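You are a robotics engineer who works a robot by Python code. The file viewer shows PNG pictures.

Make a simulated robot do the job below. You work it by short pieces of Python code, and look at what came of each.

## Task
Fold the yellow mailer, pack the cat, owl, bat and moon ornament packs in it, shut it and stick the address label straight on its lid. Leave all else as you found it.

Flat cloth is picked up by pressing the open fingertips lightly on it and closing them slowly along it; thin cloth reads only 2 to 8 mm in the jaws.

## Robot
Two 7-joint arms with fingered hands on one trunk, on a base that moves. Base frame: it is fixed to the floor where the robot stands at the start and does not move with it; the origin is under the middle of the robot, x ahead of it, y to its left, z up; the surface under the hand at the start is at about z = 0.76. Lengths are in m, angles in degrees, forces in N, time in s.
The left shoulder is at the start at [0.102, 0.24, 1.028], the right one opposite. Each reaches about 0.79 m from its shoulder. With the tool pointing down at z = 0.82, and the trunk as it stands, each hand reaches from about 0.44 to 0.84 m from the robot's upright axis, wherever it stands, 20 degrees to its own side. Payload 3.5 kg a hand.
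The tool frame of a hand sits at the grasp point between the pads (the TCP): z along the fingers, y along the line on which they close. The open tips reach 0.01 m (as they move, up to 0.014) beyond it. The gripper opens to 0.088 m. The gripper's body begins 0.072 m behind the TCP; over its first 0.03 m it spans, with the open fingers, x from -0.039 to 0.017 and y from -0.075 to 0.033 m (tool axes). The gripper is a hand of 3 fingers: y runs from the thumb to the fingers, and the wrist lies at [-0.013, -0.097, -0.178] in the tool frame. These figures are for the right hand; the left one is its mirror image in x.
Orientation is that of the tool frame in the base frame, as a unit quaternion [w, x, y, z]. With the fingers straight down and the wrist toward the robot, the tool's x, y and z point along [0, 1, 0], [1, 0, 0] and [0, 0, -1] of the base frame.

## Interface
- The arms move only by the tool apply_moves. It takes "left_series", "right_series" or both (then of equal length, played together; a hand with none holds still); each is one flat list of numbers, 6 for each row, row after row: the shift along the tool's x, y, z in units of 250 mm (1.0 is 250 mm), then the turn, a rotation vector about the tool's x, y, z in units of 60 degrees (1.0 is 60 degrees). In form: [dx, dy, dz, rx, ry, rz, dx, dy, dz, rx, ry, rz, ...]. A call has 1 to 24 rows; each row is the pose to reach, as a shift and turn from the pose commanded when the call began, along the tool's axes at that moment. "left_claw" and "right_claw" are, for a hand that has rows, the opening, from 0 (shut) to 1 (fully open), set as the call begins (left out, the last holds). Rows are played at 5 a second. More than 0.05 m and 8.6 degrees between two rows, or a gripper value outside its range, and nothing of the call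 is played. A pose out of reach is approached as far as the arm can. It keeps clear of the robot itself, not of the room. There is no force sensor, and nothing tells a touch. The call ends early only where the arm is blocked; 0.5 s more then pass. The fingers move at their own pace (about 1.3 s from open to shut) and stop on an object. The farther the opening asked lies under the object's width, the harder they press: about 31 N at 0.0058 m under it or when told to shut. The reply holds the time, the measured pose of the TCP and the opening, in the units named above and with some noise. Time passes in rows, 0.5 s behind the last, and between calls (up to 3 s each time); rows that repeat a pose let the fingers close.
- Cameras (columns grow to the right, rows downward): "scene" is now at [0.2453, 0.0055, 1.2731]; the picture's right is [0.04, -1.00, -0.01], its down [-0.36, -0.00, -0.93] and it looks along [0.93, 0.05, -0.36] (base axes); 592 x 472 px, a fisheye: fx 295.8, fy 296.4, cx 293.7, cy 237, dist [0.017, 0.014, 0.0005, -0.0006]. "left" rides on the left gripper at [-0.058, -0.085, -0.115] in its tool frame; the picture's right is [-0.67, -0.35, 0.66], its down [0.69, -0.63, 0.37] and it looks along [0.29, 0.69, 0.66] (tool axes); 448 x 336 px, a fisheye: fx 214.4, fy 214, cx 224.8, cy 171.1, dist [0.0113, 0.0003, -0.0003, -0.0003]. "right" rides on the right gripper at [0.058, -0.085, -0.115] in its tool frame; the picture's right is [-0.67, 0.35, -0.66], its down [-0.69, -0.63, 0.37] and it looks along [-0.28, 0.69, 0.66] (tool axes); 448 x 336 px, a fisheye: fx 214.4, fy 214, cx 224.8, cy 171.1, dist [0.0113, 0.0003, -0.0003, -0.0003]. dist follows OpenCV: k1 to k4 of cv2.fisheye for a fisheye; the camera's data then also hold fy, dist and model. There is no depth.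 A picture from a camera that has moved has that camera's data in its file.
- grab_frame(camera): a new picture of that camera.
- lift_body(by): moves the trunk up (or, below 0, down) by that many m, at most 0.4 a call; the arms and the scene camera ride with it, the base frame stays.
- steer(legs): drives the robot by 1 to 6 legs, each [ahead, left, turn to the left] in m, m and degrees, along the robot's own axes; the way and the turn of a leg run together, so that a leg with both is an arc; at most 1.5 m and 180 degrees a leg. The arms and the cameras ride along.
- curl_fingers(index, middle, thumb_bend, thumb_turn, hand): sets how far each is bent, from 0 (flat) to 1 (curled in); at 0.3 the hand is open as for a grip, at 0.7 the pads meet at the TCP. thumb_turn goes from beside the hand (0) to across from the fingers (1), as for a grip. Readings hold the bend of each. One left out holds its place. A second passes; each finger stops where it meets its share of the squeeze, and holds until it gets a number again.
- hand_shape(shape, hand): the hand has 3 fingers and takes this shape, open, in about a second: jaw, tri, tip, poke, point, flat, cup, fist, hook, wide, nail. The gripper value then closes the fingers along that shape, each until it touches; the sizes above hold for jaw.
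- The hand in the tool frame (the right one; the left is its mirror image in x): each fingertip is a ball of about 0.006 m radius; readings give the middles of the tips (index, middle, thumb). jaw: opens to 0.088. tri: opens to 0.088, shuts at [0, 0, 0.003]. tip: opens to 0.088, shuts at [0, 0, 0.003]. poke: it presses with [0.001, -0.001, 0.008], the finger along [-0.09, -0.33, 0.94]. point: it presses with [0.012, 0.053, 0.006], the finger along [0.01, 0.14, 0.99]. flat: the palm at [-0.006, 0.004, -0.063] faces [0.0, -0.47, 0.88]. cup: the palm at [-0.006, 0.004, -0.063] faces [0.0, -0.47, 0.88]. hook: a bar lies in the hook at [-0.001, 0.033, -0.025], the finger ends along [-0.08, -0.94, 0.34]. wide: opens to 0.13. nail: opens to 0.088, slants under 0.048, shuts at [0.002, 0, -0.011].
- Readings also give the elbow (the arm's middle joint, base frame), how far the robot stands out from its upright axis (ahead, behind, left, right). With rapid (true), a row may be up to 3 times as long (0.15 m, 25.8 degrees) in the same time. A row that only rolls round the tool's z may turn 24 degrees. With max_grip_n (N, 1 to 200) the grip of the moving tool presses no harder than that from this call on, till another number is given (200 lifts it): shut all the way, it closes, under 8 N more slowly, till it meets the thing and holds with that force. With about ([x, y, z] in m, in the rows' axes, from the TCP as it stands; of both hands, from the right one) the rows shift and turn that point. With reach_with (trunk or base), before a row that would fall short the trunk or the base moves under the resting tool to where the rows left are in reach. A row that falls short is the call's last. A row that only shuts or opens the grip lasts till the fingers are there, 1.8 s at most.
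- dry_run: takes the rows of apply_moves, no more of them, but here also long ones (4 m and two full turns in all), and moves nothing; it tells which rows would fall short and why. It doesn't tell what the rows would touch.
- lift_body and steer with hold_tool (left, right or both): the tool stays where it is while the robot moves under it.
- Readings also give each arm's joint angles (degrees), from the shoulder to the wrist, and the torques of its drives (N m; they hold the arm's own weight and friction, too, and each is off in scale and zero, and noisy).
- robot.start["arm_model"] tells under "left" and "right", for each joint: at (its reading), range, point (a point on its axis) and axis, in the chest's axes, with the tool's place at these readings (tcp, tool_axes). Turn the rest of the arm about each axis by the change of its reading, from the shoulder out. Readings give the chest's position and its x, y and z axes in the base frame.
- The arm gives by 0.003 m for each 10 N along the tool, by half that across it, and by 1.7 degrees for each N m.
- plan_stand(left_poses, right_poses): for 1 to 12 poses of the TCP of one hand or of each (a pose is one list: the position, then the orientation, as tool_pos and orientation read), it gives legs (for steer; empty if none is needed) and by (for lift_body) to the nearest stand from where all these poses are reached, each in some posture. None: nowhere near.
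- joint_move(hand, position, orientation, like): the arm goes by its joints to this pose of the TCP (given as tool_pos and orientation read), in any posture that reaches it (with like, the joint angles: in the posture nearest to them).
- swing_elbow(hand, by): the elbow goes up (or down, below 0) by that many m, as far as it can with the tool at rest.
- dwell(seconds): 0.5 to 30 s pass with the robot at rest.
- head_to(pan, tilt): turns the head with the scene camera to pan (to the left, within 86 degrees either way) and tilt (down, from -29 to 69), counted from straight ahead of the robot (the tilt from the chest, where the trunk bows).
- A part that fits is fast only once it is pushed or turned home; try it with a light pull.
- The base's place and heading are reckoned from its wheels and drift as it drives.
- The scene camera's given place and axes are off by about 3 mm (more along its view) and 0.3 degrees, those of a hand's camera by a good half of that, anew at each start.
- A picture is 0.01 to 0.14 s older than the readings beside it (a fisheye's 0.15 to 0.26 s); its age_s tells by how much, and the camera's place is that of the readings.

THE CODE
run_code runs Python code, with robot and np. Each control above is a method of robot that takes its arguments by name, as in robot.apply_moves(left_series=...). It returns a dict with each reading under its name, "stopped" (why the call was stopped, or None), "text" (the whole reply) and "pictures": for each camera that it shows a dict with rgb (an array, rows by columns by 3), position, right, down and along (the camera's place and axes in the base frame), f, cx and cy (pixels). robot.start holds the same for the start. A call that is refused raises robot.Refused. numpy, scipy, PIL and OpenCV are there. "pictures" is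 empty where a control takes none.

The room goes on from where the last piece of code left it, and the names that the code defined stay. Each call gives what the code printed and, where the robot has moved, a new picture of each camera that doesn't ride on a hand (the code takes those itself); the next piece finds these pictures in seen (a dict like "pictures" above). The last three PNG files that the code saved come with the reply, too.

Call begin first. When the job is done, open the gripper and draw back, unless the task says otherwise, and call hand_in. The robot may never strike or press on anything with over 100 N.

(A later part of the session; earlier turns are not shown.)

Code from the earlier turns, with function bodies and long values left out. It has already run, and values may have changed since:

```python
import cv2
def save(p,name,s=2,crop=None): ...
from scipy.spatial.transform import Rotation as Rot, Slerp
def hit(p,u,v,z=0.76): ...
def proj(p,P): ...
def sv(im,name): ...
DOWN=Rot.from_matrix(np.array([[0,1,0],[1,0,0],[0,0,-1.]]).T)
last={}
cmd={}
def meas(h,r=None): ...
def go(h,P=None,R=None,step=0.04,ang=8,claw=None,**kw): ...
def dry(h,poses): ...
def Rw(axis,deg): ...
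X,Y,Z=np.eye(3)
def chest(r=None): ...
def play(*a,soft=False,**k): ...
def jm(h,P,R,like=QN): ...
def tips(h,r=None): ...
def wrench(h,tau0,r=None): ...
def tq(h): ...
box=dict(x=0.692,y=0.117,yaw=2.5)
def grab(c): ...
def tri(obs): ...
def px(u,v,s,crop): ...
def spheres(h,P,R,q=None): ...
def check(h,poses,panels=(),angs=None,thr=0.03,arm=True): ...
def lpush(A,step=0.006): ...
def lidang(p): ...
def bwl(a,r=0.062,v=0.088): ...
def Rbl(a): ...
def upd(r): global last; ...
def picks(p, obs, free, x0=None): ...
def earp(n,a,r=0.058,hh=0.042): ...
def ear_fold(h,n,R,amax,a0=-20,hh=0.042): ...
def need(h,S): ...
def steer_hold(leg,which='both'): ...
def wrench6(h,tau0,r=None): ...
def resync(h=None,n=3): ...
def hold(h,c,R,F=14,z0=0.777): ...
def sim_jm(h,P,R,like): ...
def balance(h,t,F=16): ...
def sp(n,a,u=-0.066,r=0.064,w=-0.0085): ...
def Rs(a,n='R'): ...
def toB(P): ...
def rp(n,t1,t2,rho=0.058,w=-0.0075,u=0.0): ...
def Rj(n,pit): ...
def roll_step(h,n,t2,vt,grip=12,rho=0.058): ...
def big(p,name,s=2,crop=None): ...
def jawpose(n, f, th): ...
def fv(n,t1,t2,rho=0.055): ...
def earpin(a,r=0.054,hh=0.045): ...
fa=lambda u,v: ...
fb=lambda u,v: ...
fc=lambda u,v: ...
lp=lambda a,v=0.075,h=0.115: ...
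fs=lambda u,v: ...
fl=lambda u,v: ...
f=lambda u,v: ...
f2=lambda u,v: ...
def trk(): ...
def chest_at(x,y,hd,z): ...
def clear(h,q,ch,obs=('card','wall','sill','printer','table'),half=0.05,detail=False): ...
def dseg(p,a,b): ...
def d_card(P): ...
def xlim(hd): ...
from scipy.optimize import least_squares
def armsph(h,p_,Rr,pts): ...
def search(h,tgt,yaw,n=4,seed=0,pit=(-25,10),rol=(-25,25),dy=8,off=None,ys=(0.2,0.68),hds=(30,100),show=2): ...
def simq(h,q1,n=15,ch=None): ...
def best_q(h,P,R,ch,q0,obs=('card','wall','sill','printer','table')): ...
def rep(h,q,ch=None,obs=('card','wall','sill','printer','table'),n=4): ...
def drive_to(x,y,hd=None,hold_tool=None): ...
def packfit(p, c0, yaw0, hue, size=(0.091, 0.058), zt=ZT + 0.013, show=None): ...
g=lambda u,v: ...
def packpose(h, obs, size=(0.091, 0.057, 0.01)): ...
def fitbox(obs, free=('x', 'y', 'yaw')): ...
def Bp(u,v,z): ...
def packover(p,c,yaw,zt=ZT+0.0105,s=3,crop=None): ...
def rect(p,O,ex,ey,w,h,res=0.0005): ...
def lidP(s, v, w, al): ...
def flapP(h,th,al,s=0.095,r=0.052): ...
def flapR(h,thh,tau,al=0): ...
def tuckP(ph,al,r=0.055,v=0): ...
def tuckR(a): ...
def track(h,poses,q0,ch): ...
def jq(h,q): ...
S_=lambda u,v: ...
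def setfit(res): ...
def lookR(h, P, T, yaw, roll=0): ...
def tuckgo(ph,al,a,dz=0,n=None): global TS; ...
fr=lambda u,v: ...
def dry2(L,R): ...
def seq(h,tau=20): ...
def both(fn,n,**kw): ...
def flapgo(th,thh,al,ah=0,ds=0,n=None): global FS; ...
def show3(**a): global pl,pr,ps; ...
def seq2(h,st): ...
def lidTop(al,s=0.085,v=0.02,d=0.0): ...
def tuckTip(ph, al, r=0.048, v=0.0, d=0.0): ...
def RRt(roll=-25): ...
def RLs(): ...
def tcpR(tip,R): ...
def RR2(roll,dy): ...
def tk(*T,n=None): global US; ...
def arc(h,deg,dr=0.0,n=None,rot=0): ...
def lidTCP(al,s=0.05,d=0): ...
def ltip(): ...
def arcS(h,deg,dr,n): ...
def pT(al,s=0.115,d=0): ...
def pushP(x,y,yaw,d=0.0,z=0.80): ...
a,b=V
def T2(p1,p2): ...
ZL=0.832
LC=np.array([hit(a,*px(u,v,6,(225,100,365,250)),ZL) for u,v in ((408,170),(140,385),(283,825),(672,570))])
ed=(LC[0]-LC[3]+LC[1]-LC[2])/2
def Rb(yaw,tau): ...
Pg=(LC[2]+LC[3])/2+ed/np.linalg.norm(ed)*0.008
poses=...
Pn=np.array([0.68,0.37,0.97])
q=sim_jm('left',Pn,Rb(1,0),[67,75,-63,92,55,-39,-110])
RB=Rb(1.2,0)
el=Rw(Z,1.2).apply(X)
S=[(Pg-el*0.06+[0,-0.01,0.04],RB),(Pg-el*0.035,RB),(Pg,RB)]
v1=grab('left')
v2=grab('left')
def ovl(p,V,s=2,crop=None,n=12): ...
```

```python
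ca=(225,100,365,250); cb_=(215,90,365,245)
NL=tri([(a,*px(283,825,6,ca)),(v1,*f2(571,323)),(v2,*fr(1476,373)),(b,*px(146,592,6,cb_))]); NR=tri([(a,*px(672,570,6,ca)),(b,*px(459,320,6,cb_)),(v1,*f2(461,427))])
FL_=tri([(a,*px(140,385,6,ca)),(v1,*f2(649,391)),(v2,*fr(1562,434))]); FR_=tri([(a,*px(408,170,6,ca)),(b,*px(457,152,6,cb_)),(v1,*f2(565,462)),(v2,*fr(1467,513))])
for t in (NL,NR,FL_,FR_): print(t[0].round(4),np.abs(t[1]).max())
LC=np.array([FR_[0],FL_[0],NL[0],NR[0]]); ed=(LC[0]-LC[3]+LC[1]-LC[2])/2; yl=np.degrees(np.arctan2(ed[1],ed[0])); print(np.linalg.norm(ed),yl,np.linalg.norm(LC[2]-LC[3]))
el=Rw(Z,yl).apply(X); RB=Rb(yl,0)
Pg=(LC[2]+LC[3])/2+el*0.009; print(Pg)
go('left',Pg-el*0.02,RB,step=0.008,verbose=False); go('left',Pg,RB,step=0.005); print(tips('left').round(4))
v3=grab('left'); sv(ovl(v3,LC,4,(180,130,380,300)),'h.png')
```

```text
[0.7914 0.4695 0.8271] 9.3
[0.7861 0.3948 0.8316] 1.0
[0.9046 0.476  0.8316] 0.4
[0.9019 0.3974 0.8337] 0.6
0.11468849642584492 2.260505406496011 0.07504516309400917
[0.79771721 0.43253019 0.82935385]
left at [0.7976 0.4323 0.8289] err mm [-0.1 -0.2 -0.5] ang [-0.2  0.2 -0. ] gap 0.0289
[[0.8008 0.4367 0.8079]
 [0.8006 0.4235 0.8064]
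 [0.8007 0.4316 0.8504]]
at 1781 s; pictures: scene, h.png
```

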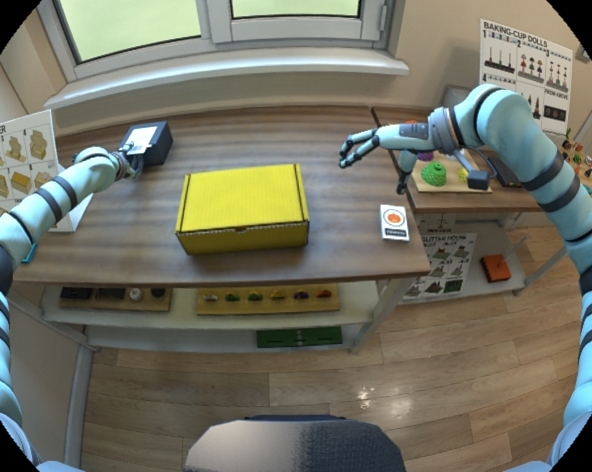

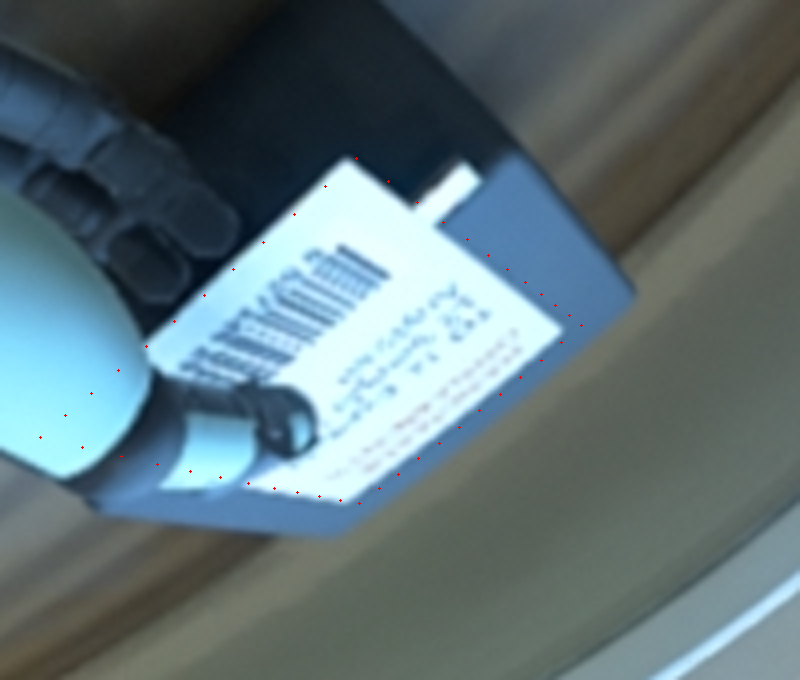

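```python
c3=(180,130,380,300)
NL=tri([(a,*px(283,825,6,ca)),(v1,*f2(571,323)),(v2,*fr(1476,373)),(v3,*px(346,157,4,c3))]); FL_=tri([(a,*px(140,385,6,ca)),(v1,*f2(649,391)),(v2,*fr(1562,434)),(v3,*px(563,331,4,c3))])
for t in (NL,NR,FL_,FR_): print(t[0].round(4),np.abs(t[1]).max())
LC=np.array([FR_[0],FL_[0],NL[0],NR[0]]); ed=(LC[0]-LC[3]+LC[1]-LC[2])/2; yl=np.degrees(np.arctan2(ed[1],ed[0])); print(np.linalg.norm(ed),yl,np.linalg.norm(LC[2]-LC[3]))
el=Rw(Z,yl).apply(X); RB=Rb(yl,0)
Pg=(LC[2]+LC[3])/2+el*0.009+[0,0,0.0005]; print(Pg)
go('left',Pg,RB,step=0.003)
play(L=[cmd['left']]*2,lc=0.15,max_grip_n=15); tl=tq('left')
play(L=[cmd['left']]*4,lc=0.0,max_grip_n=15); print(tips('left').round(4),last['left_fingertips'],wrench('left',tl).round(1))
v4=grab('left'); sv(ovl(v4,LC,4,c3),'h.png')
```

```text
[0.7843 0.4712 0.8309] 2.4
[0.7861 0.3948 0.8316] 1.0
[0.9025 0.4746 0.8321] 3.3
[0.9019 0.3974 0.8337] 0.6
0.1170790134550351 1.482688183544206 0.0764053540878237
[0.79418806 0.43323761 0.83174861]
left at [0.7932 0.433  0.8312] err mm [-1.  -0.2 -0.5] ang [-0.2  0.3  0.4] gap 0.0289
left at [0.794  0.4337 0.8322] err mm [-0.2  0.5  0.5] ang [-0.2  0.3  0.2] gap 0.0122
left at [0.794  0.4334 0.8319] err mm [-0.2  0.2  0.2] ang [-0.2  0.2  0.2] gap 0.0
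[[0.7959 0.4399 0.8327]
 [0.7968 0.4229 0.8311]
 [0.7955 0.4337 0.8397]] [[-0.0064, -0.0008, 0.0021], [0.0106, 0.0008, 0.0025], [-0.0002, -0.0078, 0.0015]] [ 5.4 -0.2 -2.6]
at 1785 s; pictures: scene, h.png
```

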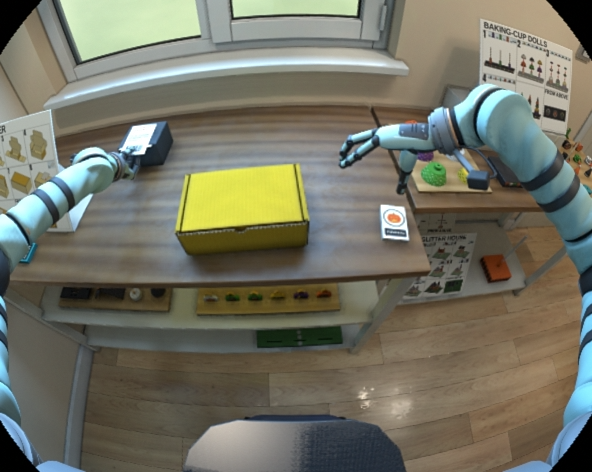

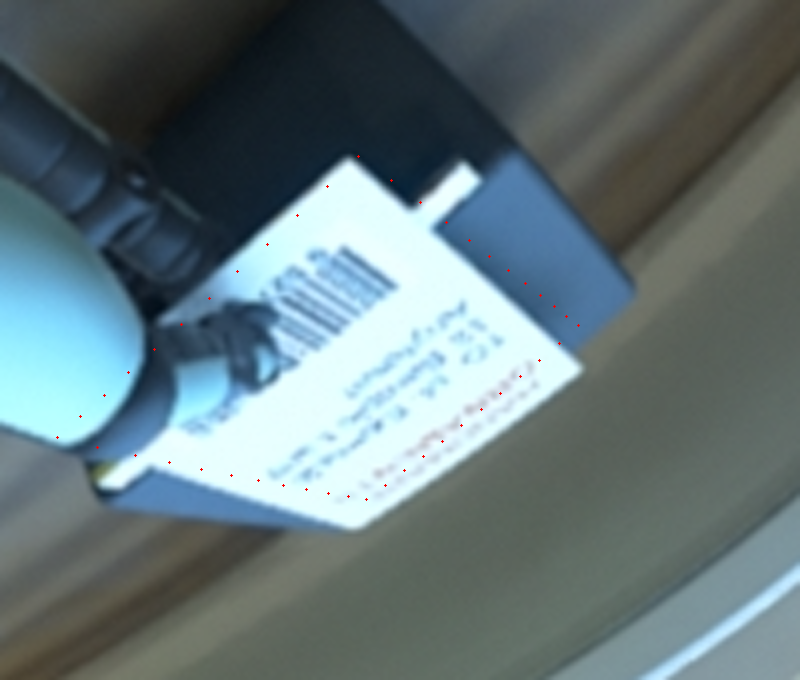

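```python
go('left',Pg-el*0.01+[0,0,0.012],RB,step=0.003); print(wrench('left',tl).round(1))
go('left',Pg-el*0.06+[0,-0.01,0.045],RB,step=0.006)
v5=grab('left'); save(v5,'h.png',2); ps=grab('scene'); save(ps,'o.png',8,(90,100,200,190)); print(last['left_fingertips'])
```

```text
left at [0.7837 0.4318 0.8437] err mm [-0.5 -1.2 -0. ] ang [-0.1  0.2  0.2] gap 0.0
[ 2.1 -0.7 -1.9]
left at [0.7338 0.4212 0.8757] err mm [-0.4 -0.5 -1. ] ang [-0.2  0.2  0.4] gap 0.0
[[-0.0064, -0.0008, 0.0021], [0.0096, 0.0005, 0.002], [-0.0002, -0.0078, 0.0015]]
at 1789 s; pictures: scene, h.png, o.png
```

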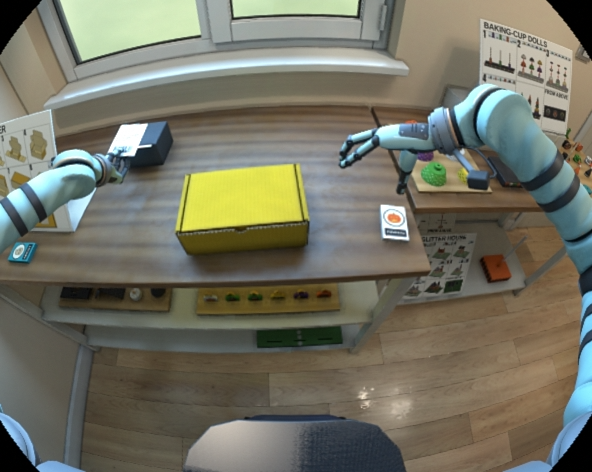

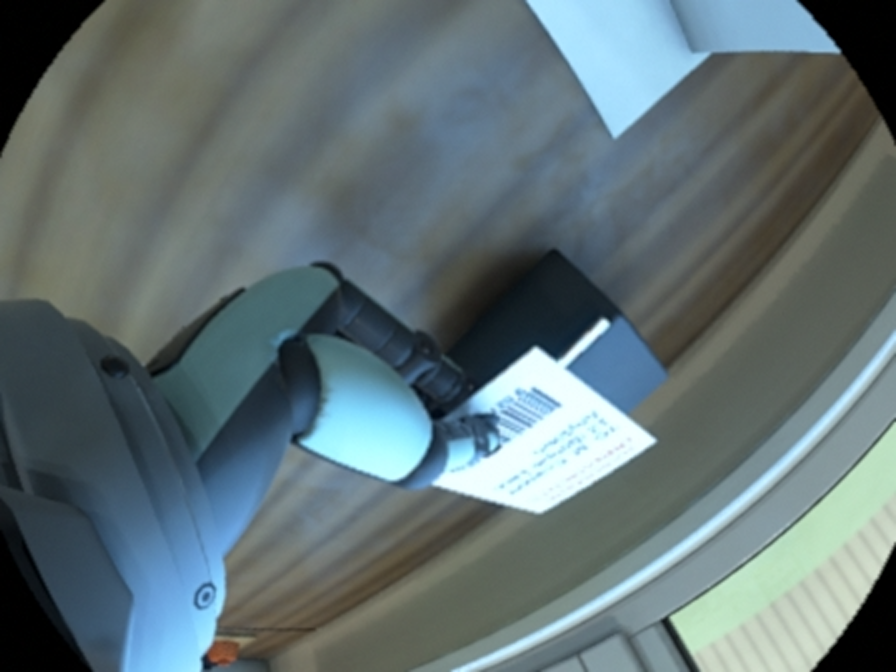

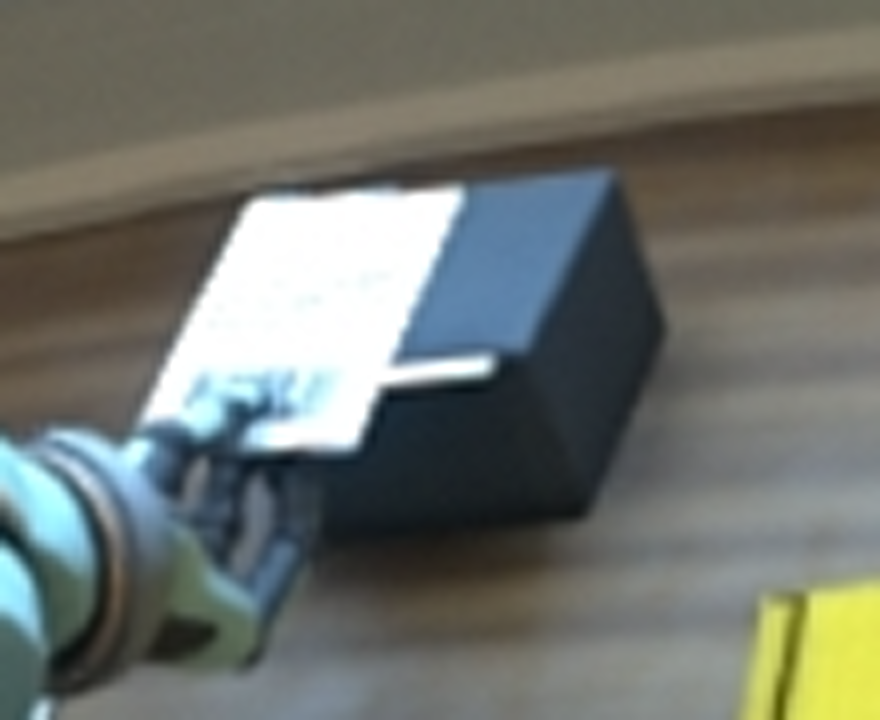

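```python
go('left',[0.66,0.33,0.92],RB,step=0.012); print(last['left_joint angles'])
box.update(x=0.619,y=0.118,yaw=6)
SLf=[(Bp(-0.05,0.05,0.92),Rb(6,5)),(Bp(-0.05,-0.018,0.90),Rb(6,12)),(Bp(-0.05,-0.018,0.856),Rb(6,16)),(Bp(-0.09,-0.018,0.858),Rb(6,16))]
print(dry('left',SLf)['text'])
Rq=Rw(Z,96)*Rw(Y,-3)*DOWN
SRt=[(Bp(0.045,-0.018,0.92),Rq),(Bp(0.045,-0.018,0.845),Rq)]
print(dry('right',SRt)['text'])
for bx,by,hd in ((0.023,0.02,0),(0.0,-0.06,0),(0.0,-0.03,10)):
    ch=chest_at(bx,by,hd,1.06); print(bx,by,hd); track('left',SLf,last['left_joint angles'],ch); track('right',SRt,last['right_joint angles'],ch)
```

```text
left at [0.6603 0.3296 0.9207] err mm [ 0.3 -0.4  0.7] ang [-0.1  0.2  0.2] gap 0.0
[68.6, 80.8, -57.6, 116.5, 55.5, -67.1, -89.8]
every row is in reach
left fingertips at the last pose, as now bent (base frame): [[0.533, 0.096, 0.859], [0.533, 0.081, 0.857], [0.535, 0.092, 0.865]]
right hand would fall short: row 1, 2 (row 1: the arm is stretched; short by 0.006 m and 1.0 degrees; the last pose is in reach with the trunk moved by -0.05 m; with reach_with the robot looks for a place from which the rows are in reach)
right fingertips at the last pose, as now bent (base frame): [[0.656, 0.152, 0.842], [0.67, 0.155, 0.842], [0.671, 0.055, 0.839]]
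0.023 0.02 0
   [  86   57  -70  131   76 -117  -44] 0.000 elb [0.38 0.42 1.04] wr [0.4  0.13 1.03]
   [  96   45  -78  120   84 -113  -40] 0.000 elb [0.42 0.35 1.06] wr [0.42 0.07 1.03]
   [  94   44  -82  116   80 -106  -43] 0.000 elb [0.42 0.35 1.05] wr [0.43 0.07 1.  ]
   [  99   43  -87  124   83 -109  -32] 0.000 elb [0.42 0.34 1.07] wr [0.39 0.06 1.  ]
   [109   3 -25   5 111 -99 -44] 0.010 elb [ 0.42 -0.12  1.06] wr [ 0.68 -0.    1.09]
   [103   0 -12   4  93 -91 -53] 0.011 elb [ 0.41 -0.12  1.02] wr [ 0.68 -0.    1.02]
0.0 -0.06 0
   [  76   71  -62  131   68 -100  -63] 0.000 elb [0.3  0.4  1.04] wr [0.4  0.13 1.03]
   [  85   58  -69  123   78 -107  -56] 0.000 elb [0.35 0.35 1.04] wr [0.42 0.07 1.03]
   [  83   57  -72  119   75 -101  -58] 0.000 elb [0.36 0.34 1.03] wr [0.43 0.07 1.  ]
   [  86   58  -76  128   77 -105  -48] 0.000 elb [0.36 0.35 1.04] wr [0.39 0.06 1.  ]
   [109  -2 -42   8 121 -89 -43] 0.064 elb [ 0.39 -0.18  1.05] wr [ 0.63 -0.02  1.07]
   [102  -5 -42   8 117 -82 -50] 0.068 elb [ 0.38 -0.18  1.01] wr [ 0.62 -0.02  1.  ]
0.0 -0.03 10
   [  85   50  -66  120   68 -103  -64] 0.000 elb [0.3  0.4  1.03] wr [0.4  0.13 1.03]
   [  92   39  -72  109   76 -105  -60] 0.000 elb [0.34 0.34 1.04] wr [0.42 0.07 1.03]
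   [  90   37  -76  106   75 -100  -62] 0.000 elb [0.34 0.34 1.02] wr [0.43 0.07 1.  ]
   [  93   39  -80  115   77 -103  -52] 0.000 elb [0.34 0.34 1.04] wr [0.39 0.06 1.  ]
   [107  10 -30   6 114 -96 -42] 0.005 elb [ 0.43 -0.13  1.07] wr [ 0.68 -0.    1.09]
   [101   7 -20   4 100 -89 -51] 0.007 elb [ 0.42 -0.13  1.03] wr [ 0.68 -0.    1.02]
at 1792 s; pictures: scene
```

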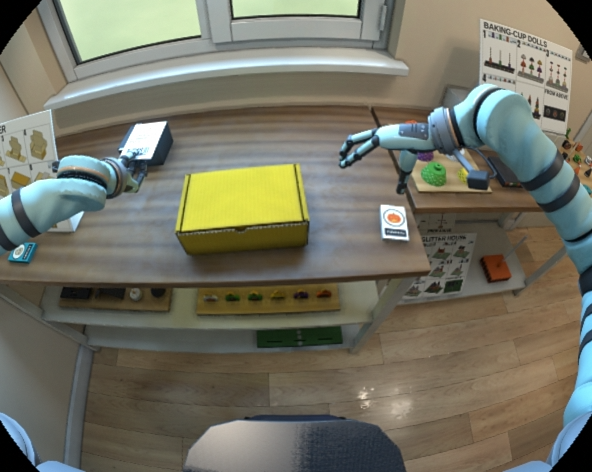

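```python
go('left',*SLf[0],step=0.012,ang=4); go('left',Bp(-0.05,-0.018,0.90),Rb(6,10),step=0.012,ang=4); print(last['left_joint angles'])
go('right',[0.63,-0.09,0.90],Rw(Z,75)*Rw(Y,-20)*DOWN,step=0.03,claw=0.08)
pl=grab('left'); pr=grab('right'); ps=grab('scene')
save(pl,'l.png',3,(140,60,448,336)); save(pr,'r.png',3,(80,30,380,300)); c=(165,130,325,270); save(ps,'o.png',6,c)
```

```text
left at [0.5636 0.1621 0.9206] err mm [-0.4 -0.4  0.6] ang [ 0.1 -0.1  0. ] gap 0.0
left at [0.5737 0.0949 0.8989] err mm [ 2.5  0.  -1.1] ang [ 0.1 -0.  -0. ] gap 0.0
[88.7, 42.4, -70.1, 120.7, 82.7, -123.3, -39.7]
right at [ 0.6329 -0.0898  0.8966] err mm [ 2.9  0.2 -3.4] ang [-0.   0.   0.2] gap 0.0059
at 1800 s; pictures: scene, l.png, r.png, o.png
```

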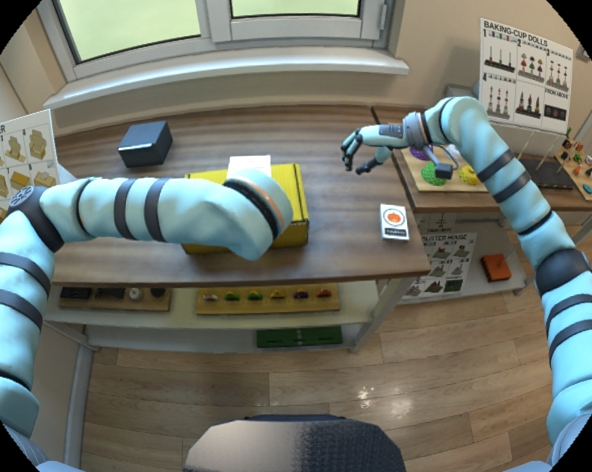

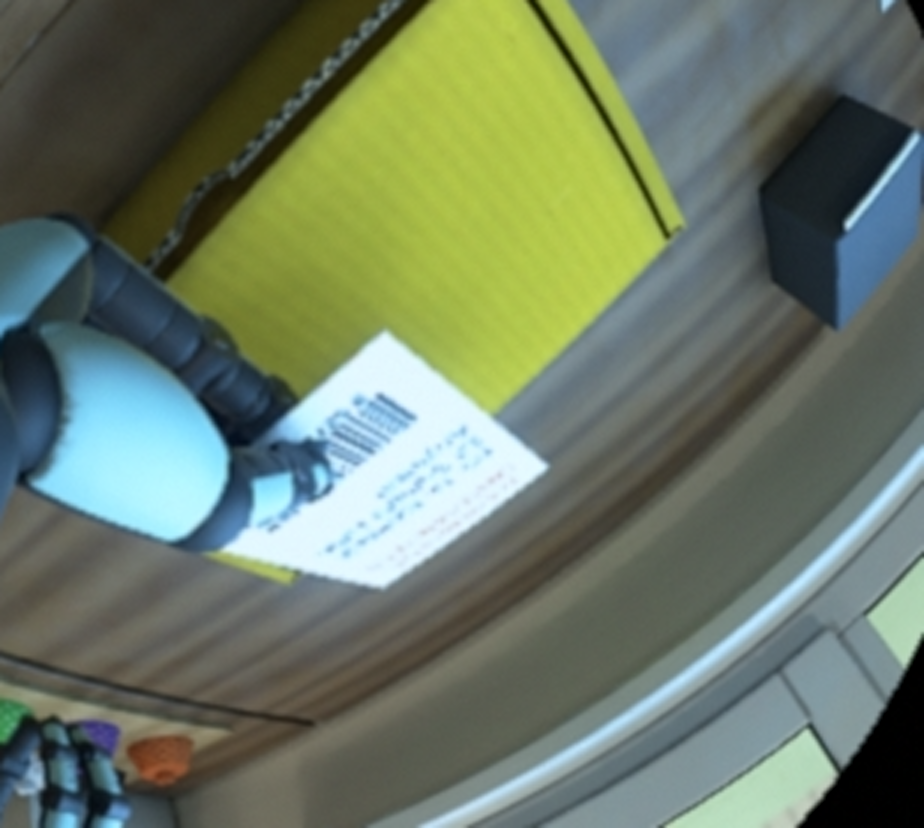

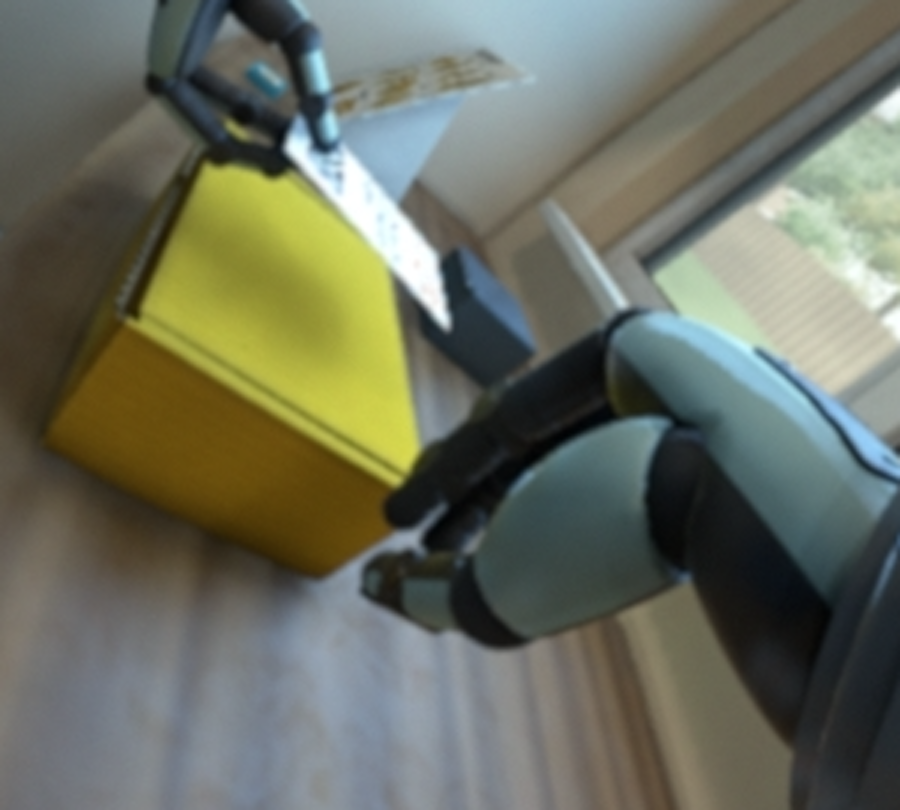

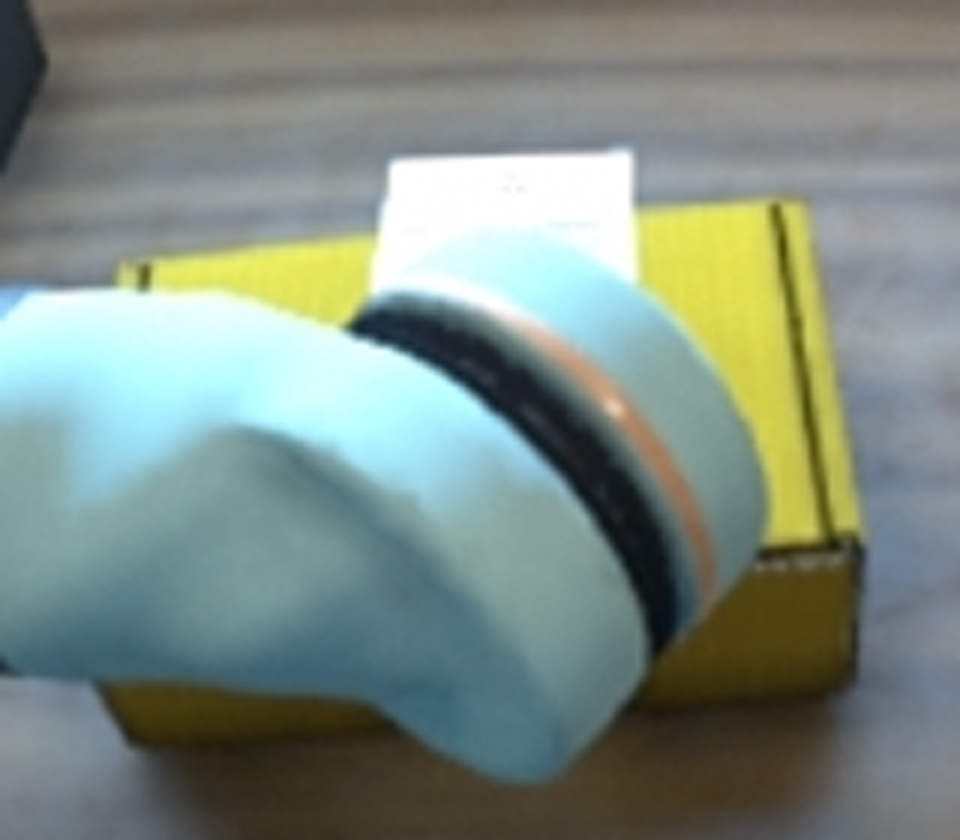

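```python
cl_=(140,60,448,336); cr_=(80,30,380,300)
Lp=lambda u,v:(pl,px(u,v,3,cl_)); Rp_=lambda u,v:(pr,px(u,v,3,cr_)); Sp=lambda u,v:(ps,px(u,v,6,c))
def fitrect(obs,x0,size,free_size=True):
    def P3(x,sg): return x[:3]+Rot.from_euler('ZYX',x[3:6],degrees=True).apply([sg[0]*x[6]/2,sg[1]*x[7]/2,0])
    def res(x): return np.r_[np.concatenate([proj(p_,P3(x,sg))-np.array(uv) for sg,(p_,uv) in obs]),(x[6:]-size)*(300 if free_size else 1e4)]
    r=least_squares(res,np.r_[x0,size],x_scale=[.001]*3+[1]*3+[.001]*2); print(r.x.round(4),'res',r.fun.round(1)); return r.x
lab=fitrect([((-1,1),Lp(386,329)),((1,1),Lp(549,466)),((1,-1),Lp(381,589)),((-1,-1),Rp_(283,147)),((-1,1),Rp_(300,115)),((1,-1),Rp_(451,332)),((1,1),Rp_(440,256)),((1,1),Sp(389,157)),((1,-1),Sp(634,150))],[0.62,0.1,0.9,6,0,0],np.array([0.115,0.076]))
lid=fitrect([((1,1),Lp(668,239)),((-1,-1),Rp_(138,318)),((1,-1),Rp_(408,478)),((-1,1),Rp_(205,160)),((1,1),Sp(152,266)),((1,-1),Sp(771,205)),((-1,-1),Sp(826,543))],[0.62,0.118,0.84,6,0,0],np.array([0.153,0.222]))
print(meas('left')[0],tips('left').round(4))
```

```text
[0.6169 0.0982 0.896  3.9327 6.3826 0.6216 0.1121 0.0751] res [ 0.8 -0.2  0.3  1.5  1.8  1.7 -0.3  1.7 -0.8 -2.7 -0.7  0.4 -2.7  0.9
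  1.5  1.5 -0.   0.4 -0.9 -0.3]
[ 0.6218  0.1247  0.832   4.7004 -4.9397 -2.8037  0.1428  0.2204] res [-1.7 -0.9 -1.6  0.9  4.2  0.5  3.1 -2.2  0.3  1.7  0.3  0.2 -2.5  1.8
 -3.1 -0.5]
[0.5736 0.0951 0.8989] [[0.5751 0.1    0.8987]
 [0.5763 0.0869 0.897 ]
 [0.5769 0.0965 0.9063]]
at 1800 s; pictures: none, as the robot has not moved
```

```python
ZD=0.8400
def H_(o): return hit(o[0],*o[1],ZD)
def an(p,q): d=q-p; return round(float(np.degrees(np.arctan2(d[1],d[0]))),2)
print('left cam: left gap',an(H_(Lp(531,2)),H_(Lp(670,233))),'front edge',an(H_(Lp(170,280)),H_(Lp(430,3)))-90,'back edge',an(H_(Lp(500,412)),H_(Lp(668,240)))-90, H_(Lp(670,236)), H_(Lp(170,280)),H_(Lp(430,3)))
print('right cam: right gap',an(H_(Rp_(138,316)),H_(Rp_(405,474))),H_(Rp_(138,316)),H_(Rp_(405,474)))
print('scene: right gap',an(H_(Sp(832,543)),H_(Sp(775,205))),'back',an(H_(Sp(775,203)),H_(Sp(147,265)))-90,H_(Sp(832,545)),H_(Sp(775,203)),H_(Sp(147,265)))
```

```text
left cam: left gap 7.13 front edge 5.989999999999995 back edge 7.670000000000002 [0.67820513 0.23951559 0.84      ] [0.54723281 0.0900802  0.84      ] [0.53599118 0.19712767 0.84      ]
right cam: right gap 9.03 [0.55931313 0.00095699 0.84      ] [0.69483845 0.02249289 0.84      ]
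scene: right gap 6.46 back 6.359999999999999 [0.55583254 0.00316437 0.84      ] [0.70711045 0.02006471 0.84      ] [0.68251285 0.24059518 0.84      ]
at 1800 s; pictures: none, as the robot has not moved
```

```python
box.update(x=0.618,y=0.122,yaw=6.5)
Pm,Rm_=meas('left'); Pm=np.array([0.5730,0.0950,0.8992])
Rl_=Rot.from_euler('ZYX',lab[3:6],degrees=True); labT=(Rm_.inv().apply(lab[:3]-Pm),Rm_.inv()*Rl_); LS=lab[6:]
def labC(P,R): return np.array([P+R.apply(labT[0]+labT[1].apply([a*LS[0]/2,b*LS[1]/2,0])) for a,b in ((1,-1),(1,1),(-1,1),(-1,-1))])
def labPose(u,v,tilt,gap):
    # label with its far edge 'gap' above the lid; (u,v): where its centre ends up once it lies flat
    Rl=Rw(Z,box['yaw'])*Rw(Y,tilt); far=Bp(u+LS[0]/2,v,ZD+gap); C=far-Rl.apply([LS[0]/2,0,0]); R=Rl*labT[1].inv(); return C-R.apply(labT[0]),R
U0,V0=0.002,-0.018
P,R=labPose(U0,V0,11,0.008); print(P,labPose(U0,V0,11,0)[0],labPose(U0,V0,8,0)[0])
go('left',P,R,step=0.005,ang=2)
pl=grab('left'); pr=grab('right'); ps=grab('scene'); Vc=labC(*meas('left'))
Vt=np.array([Bp(U0+a*LS[0]/2,V0+b*LS[1]/2,ZD) for a,b in ((1,-1),(1,1),(-1,1),(-1,-1))])
sv(ovl(pl,Vc,3,cl_),'l.png'); sv(ovl(pr,Vc,3,cr_),'r.png'); sv(ovl(ps,Vc,6,c),'o.png'); print(last['left_bend'],tips('left').round(4))
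```

```text
[0.57977916 0.09935575 0.86547249] [0.57977916 0.09935575 0.85747249] [0.57900482 0.09926752 0.85228936]
left at [0.5811 0.0988 0.8655] err mm [ 1.3 -0.6  0. ] ang [-0.2 -0.1  0.2] gap 0.0
[0.71, 0.72, 0.67, 1.0] [[0.5823 0.1037 0.865 ]
 [0.584  0.0907 0.8635]
 [0.5849 0.1006 0.8726]]
at 1802 s; pictures: scene, l.png, r.png, o.png
```

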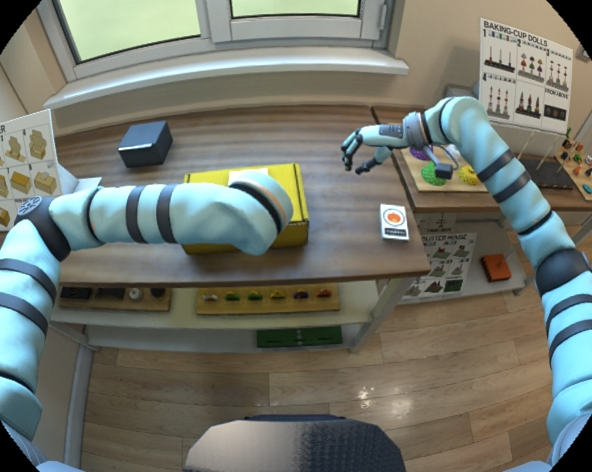

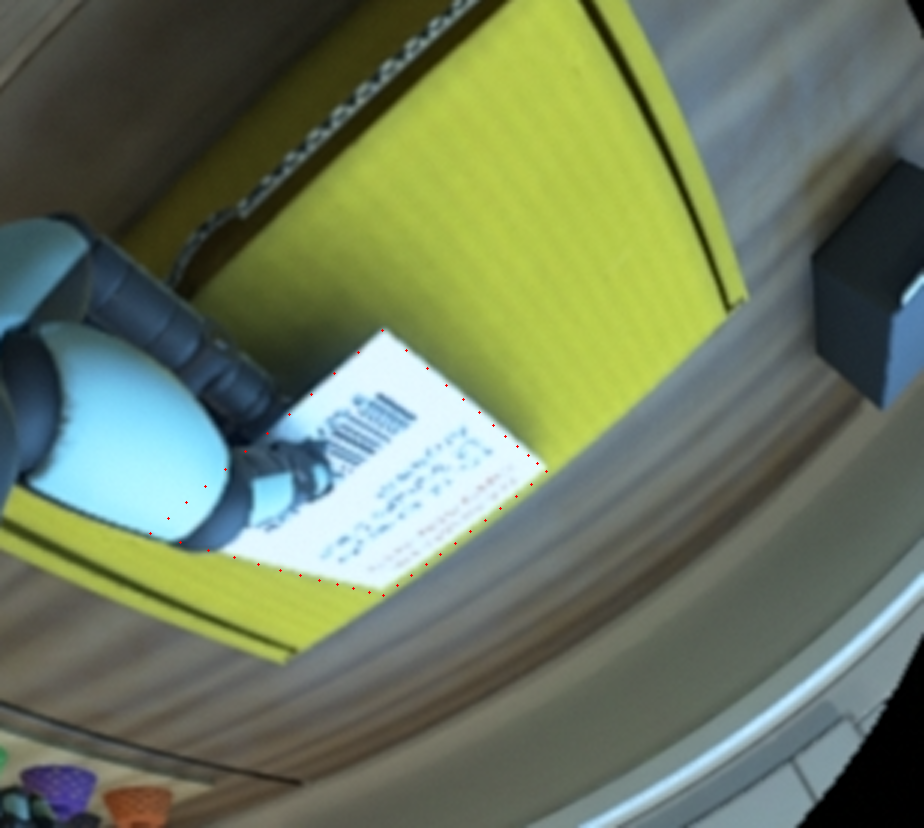

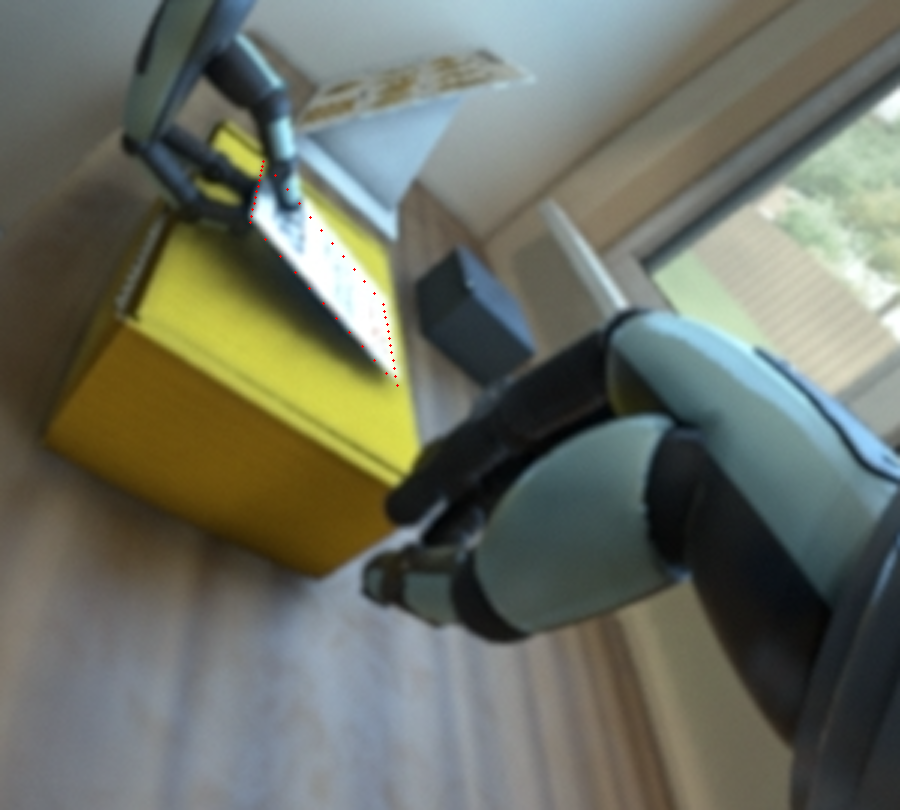

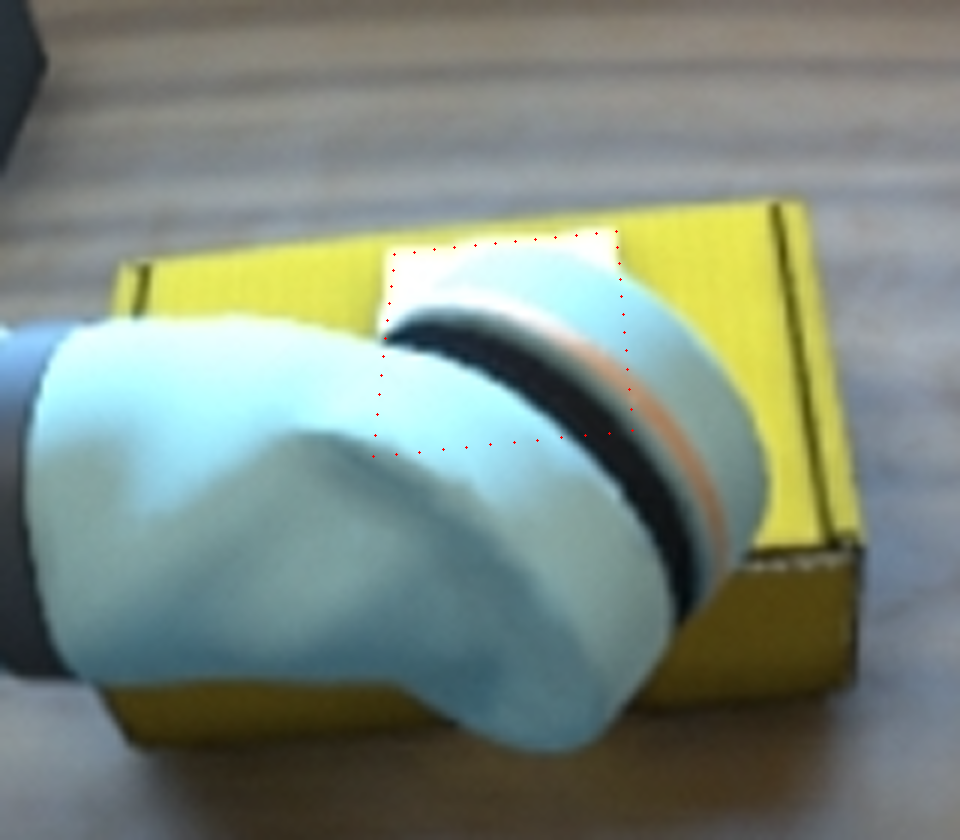

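```python
zf=Vc[0][2]; zn=Vc[2][2]
FLp=hit(pl,*px(548,466,3,cl_),zf); FRp=hit(pl,*px(382,588,3,cl_),zf); NLp=hit(pl,*px(386,329,3,cl_),zn)
print('label far',an(FRp,FLp)-90,'long',an(NLp,FLp),'| lid back',an(H_(Lp(298,653)),H_(Lp(732,311)))-90,'left gap',an(H_(Lp(586,2)),H_(Lp(729,305))),'right gap',an(H_(Lp(5,522)),H_(Lp(295,651))),'front',an(H_(Lp(195,297)),H_(Lp(512,2)))-90)
print(toB(FLp),toB(FRp),toB(NLp),toB(H_(Lp(732,311))),toB(H_(Lp(298,653))),toB(H_(Lp(195,297))))
tl=tq('left')
P,R=labPose(U0,V0,10,-0.0005); go('left',P,R,step=0.002,ang=1); print(wrench('left',tl).round(1),tips('left').round(4))
pl=grab('left'); pr=grab('right'); Vc=labC(*meas('left'))
sv(ovl(pl,Vc,3,cl_),'l.png'); sv(ovl(pr,Vc,6,(110,50,250,190)),'r.png')
```

```text
label far 5.189999999999998 long 7.17 | lid back 5.8700000000000045 left gap 6.65 right gap 5.34 front 5.560000000000002
[0.05697979 0.02089257 0.08708681] [ 0.05528435 -0.05326924  0.08708681] [-0.05037914  0.01963374  0.10805654] [0.07627882 0.1106662  0.0788    ] [ 0.07385671 -0.10998919  0.0788    ] [-0.07320748 -0.01026607  0.0788    ]
left at [0.5788 0.1005 0.8618] err mm [-0.7  1.2  6.6] ang [-0.6  0.9 -0.2] gap 0.0
[ 0.5 -0.1 18.8] [[0.5804 0.1049 0.8621]
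 [0.5806 0.0927 0.8658]
 [0.5835 0.1018 0.8712]]
at 1804 s; pictures: scene, l.png, r.png
```

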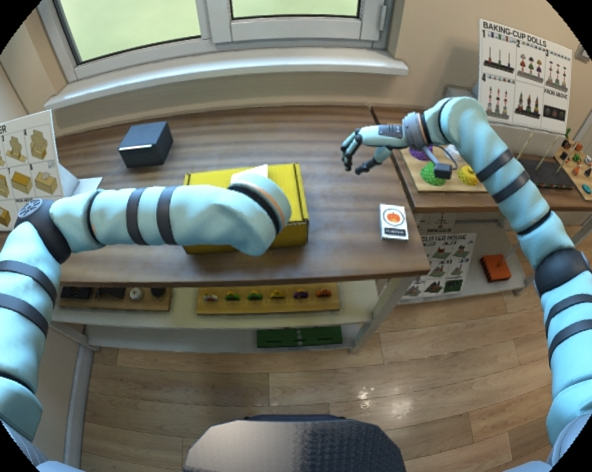

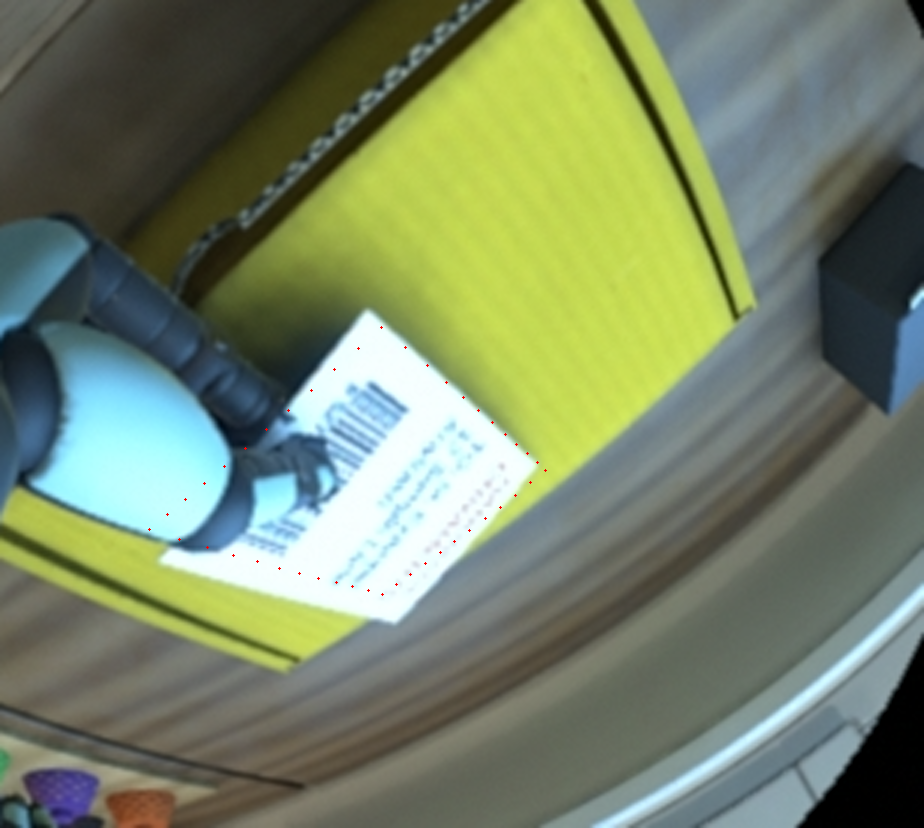

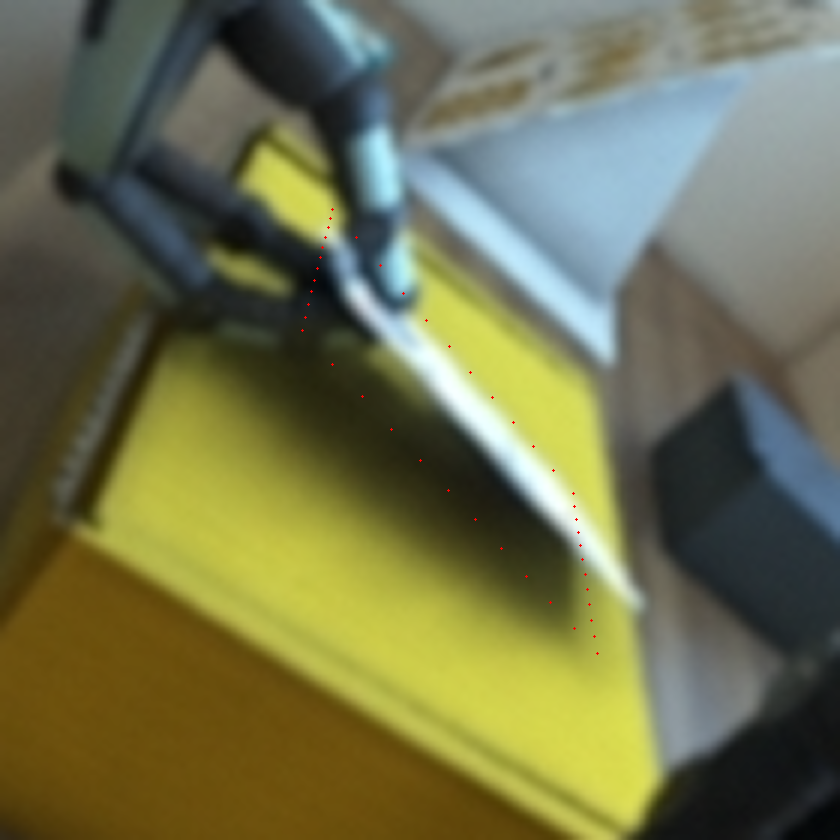

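```python
go('left',cmd['left'][0]+[0,0,0.0085],step=0.002); print(wrench('left',tl).round(1),tips('left').round(4),last['left_fingertips'])
pl=grab('left'); pr=grab('right'); Vc=labC(*meas('left'))
sv(ovl(pl,Vc,3,cl_),'l.png'); sv(ovl(pr,Vc,6,(110,50,250,190)),'r.png')
```

```text
left at [0.5798 0.0995 0.8647] err mm [0.3 0.2 1. ] ang [-0.2  0.3 -0.2] gap 0.0
[0.2 1.5 0.3] [[0.5814 0.1039 0.865 ]
 [0.5838 0.0917 0.8641]
 [0.5832 0.1014 0.8721]] [[-0.0041, -0.0009, 0.0021], [0.0083, 0.0, 0.0029], [-0.0013, -0.0081, 0.0017]]
at 1805 s; pictures: scene, l.png, r.png
```

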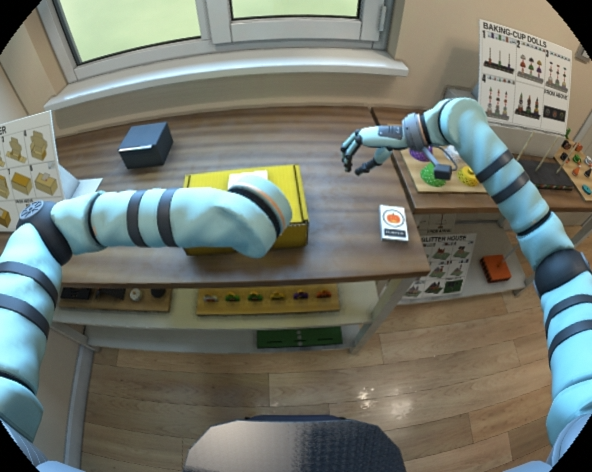

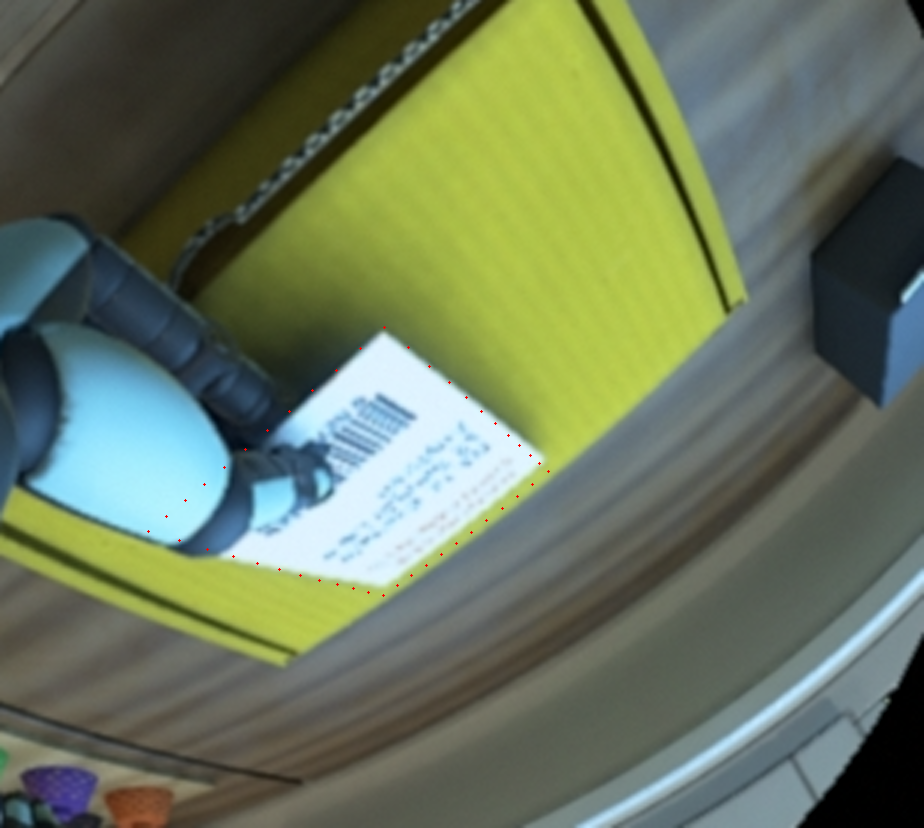

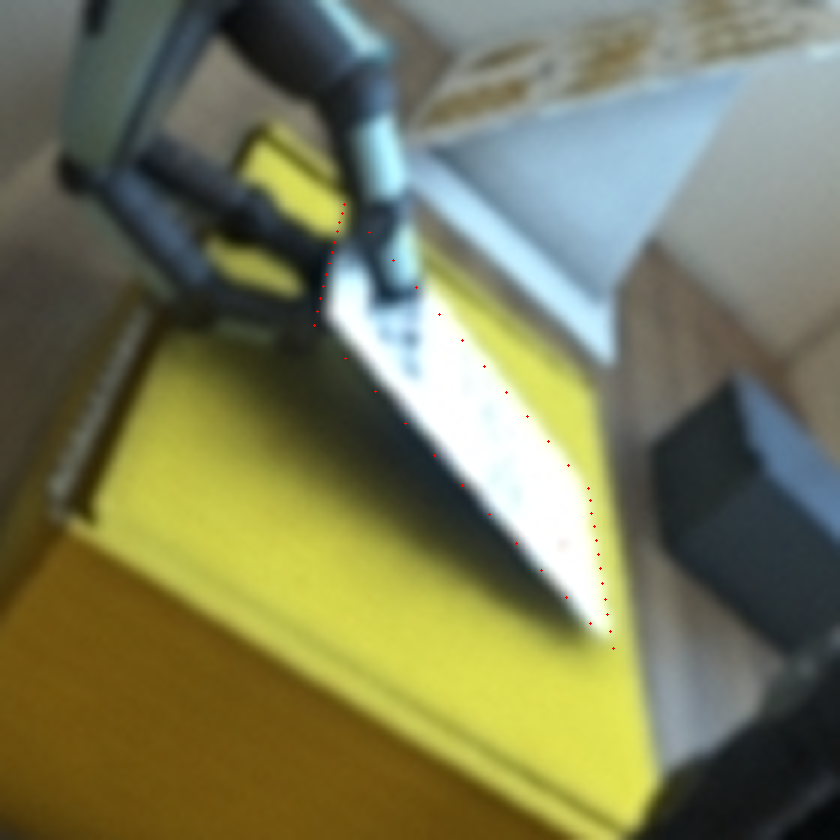

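```python
ev=Rw(Z,box['yaw']).apply(Y); eu=Rw(Z,box['yaw']).apply(X)
go('left',cmd['left'][0]+[0,0,-0.001],Rw(Z,-0.4)*Rw(ev,7)*cmd['left'][1],step=0.002,ang=1.2); print(wrench('left',tl).round(1),tips('left').round(4),last['left_fingertips'],last['left_bend'])
pl=grab('left'); pr=grab('right'); ps=grab('scene')
save(pl,'l.png',3,cl_); save(pr,'r.png',6,(110,50,250,190)); sv(ovl(ps,Vt,6,c),'o.png')
```

```text
left at [0.5804 0.101  0.863 ] err mm [0.9 1.7 0.3] ang [-0.2  0.2  0.1] gap 0.0
[-3.3  3.4 -0.2] [[0.5821 0.1054 0.8631]
 [0.5832 0.0924 0.8628]
 [0.5846 0.103  0.87  ]] [[-0.0041, -0.0009, 0.0021], [0.0089, -0.0003, 0.0015], [-0.0013, -0.0081, 0.0017]] [0.71, 0.72, 0.67, 1.0]
at 1807 s; pictures: scene, l.png, r.png, o.png
```

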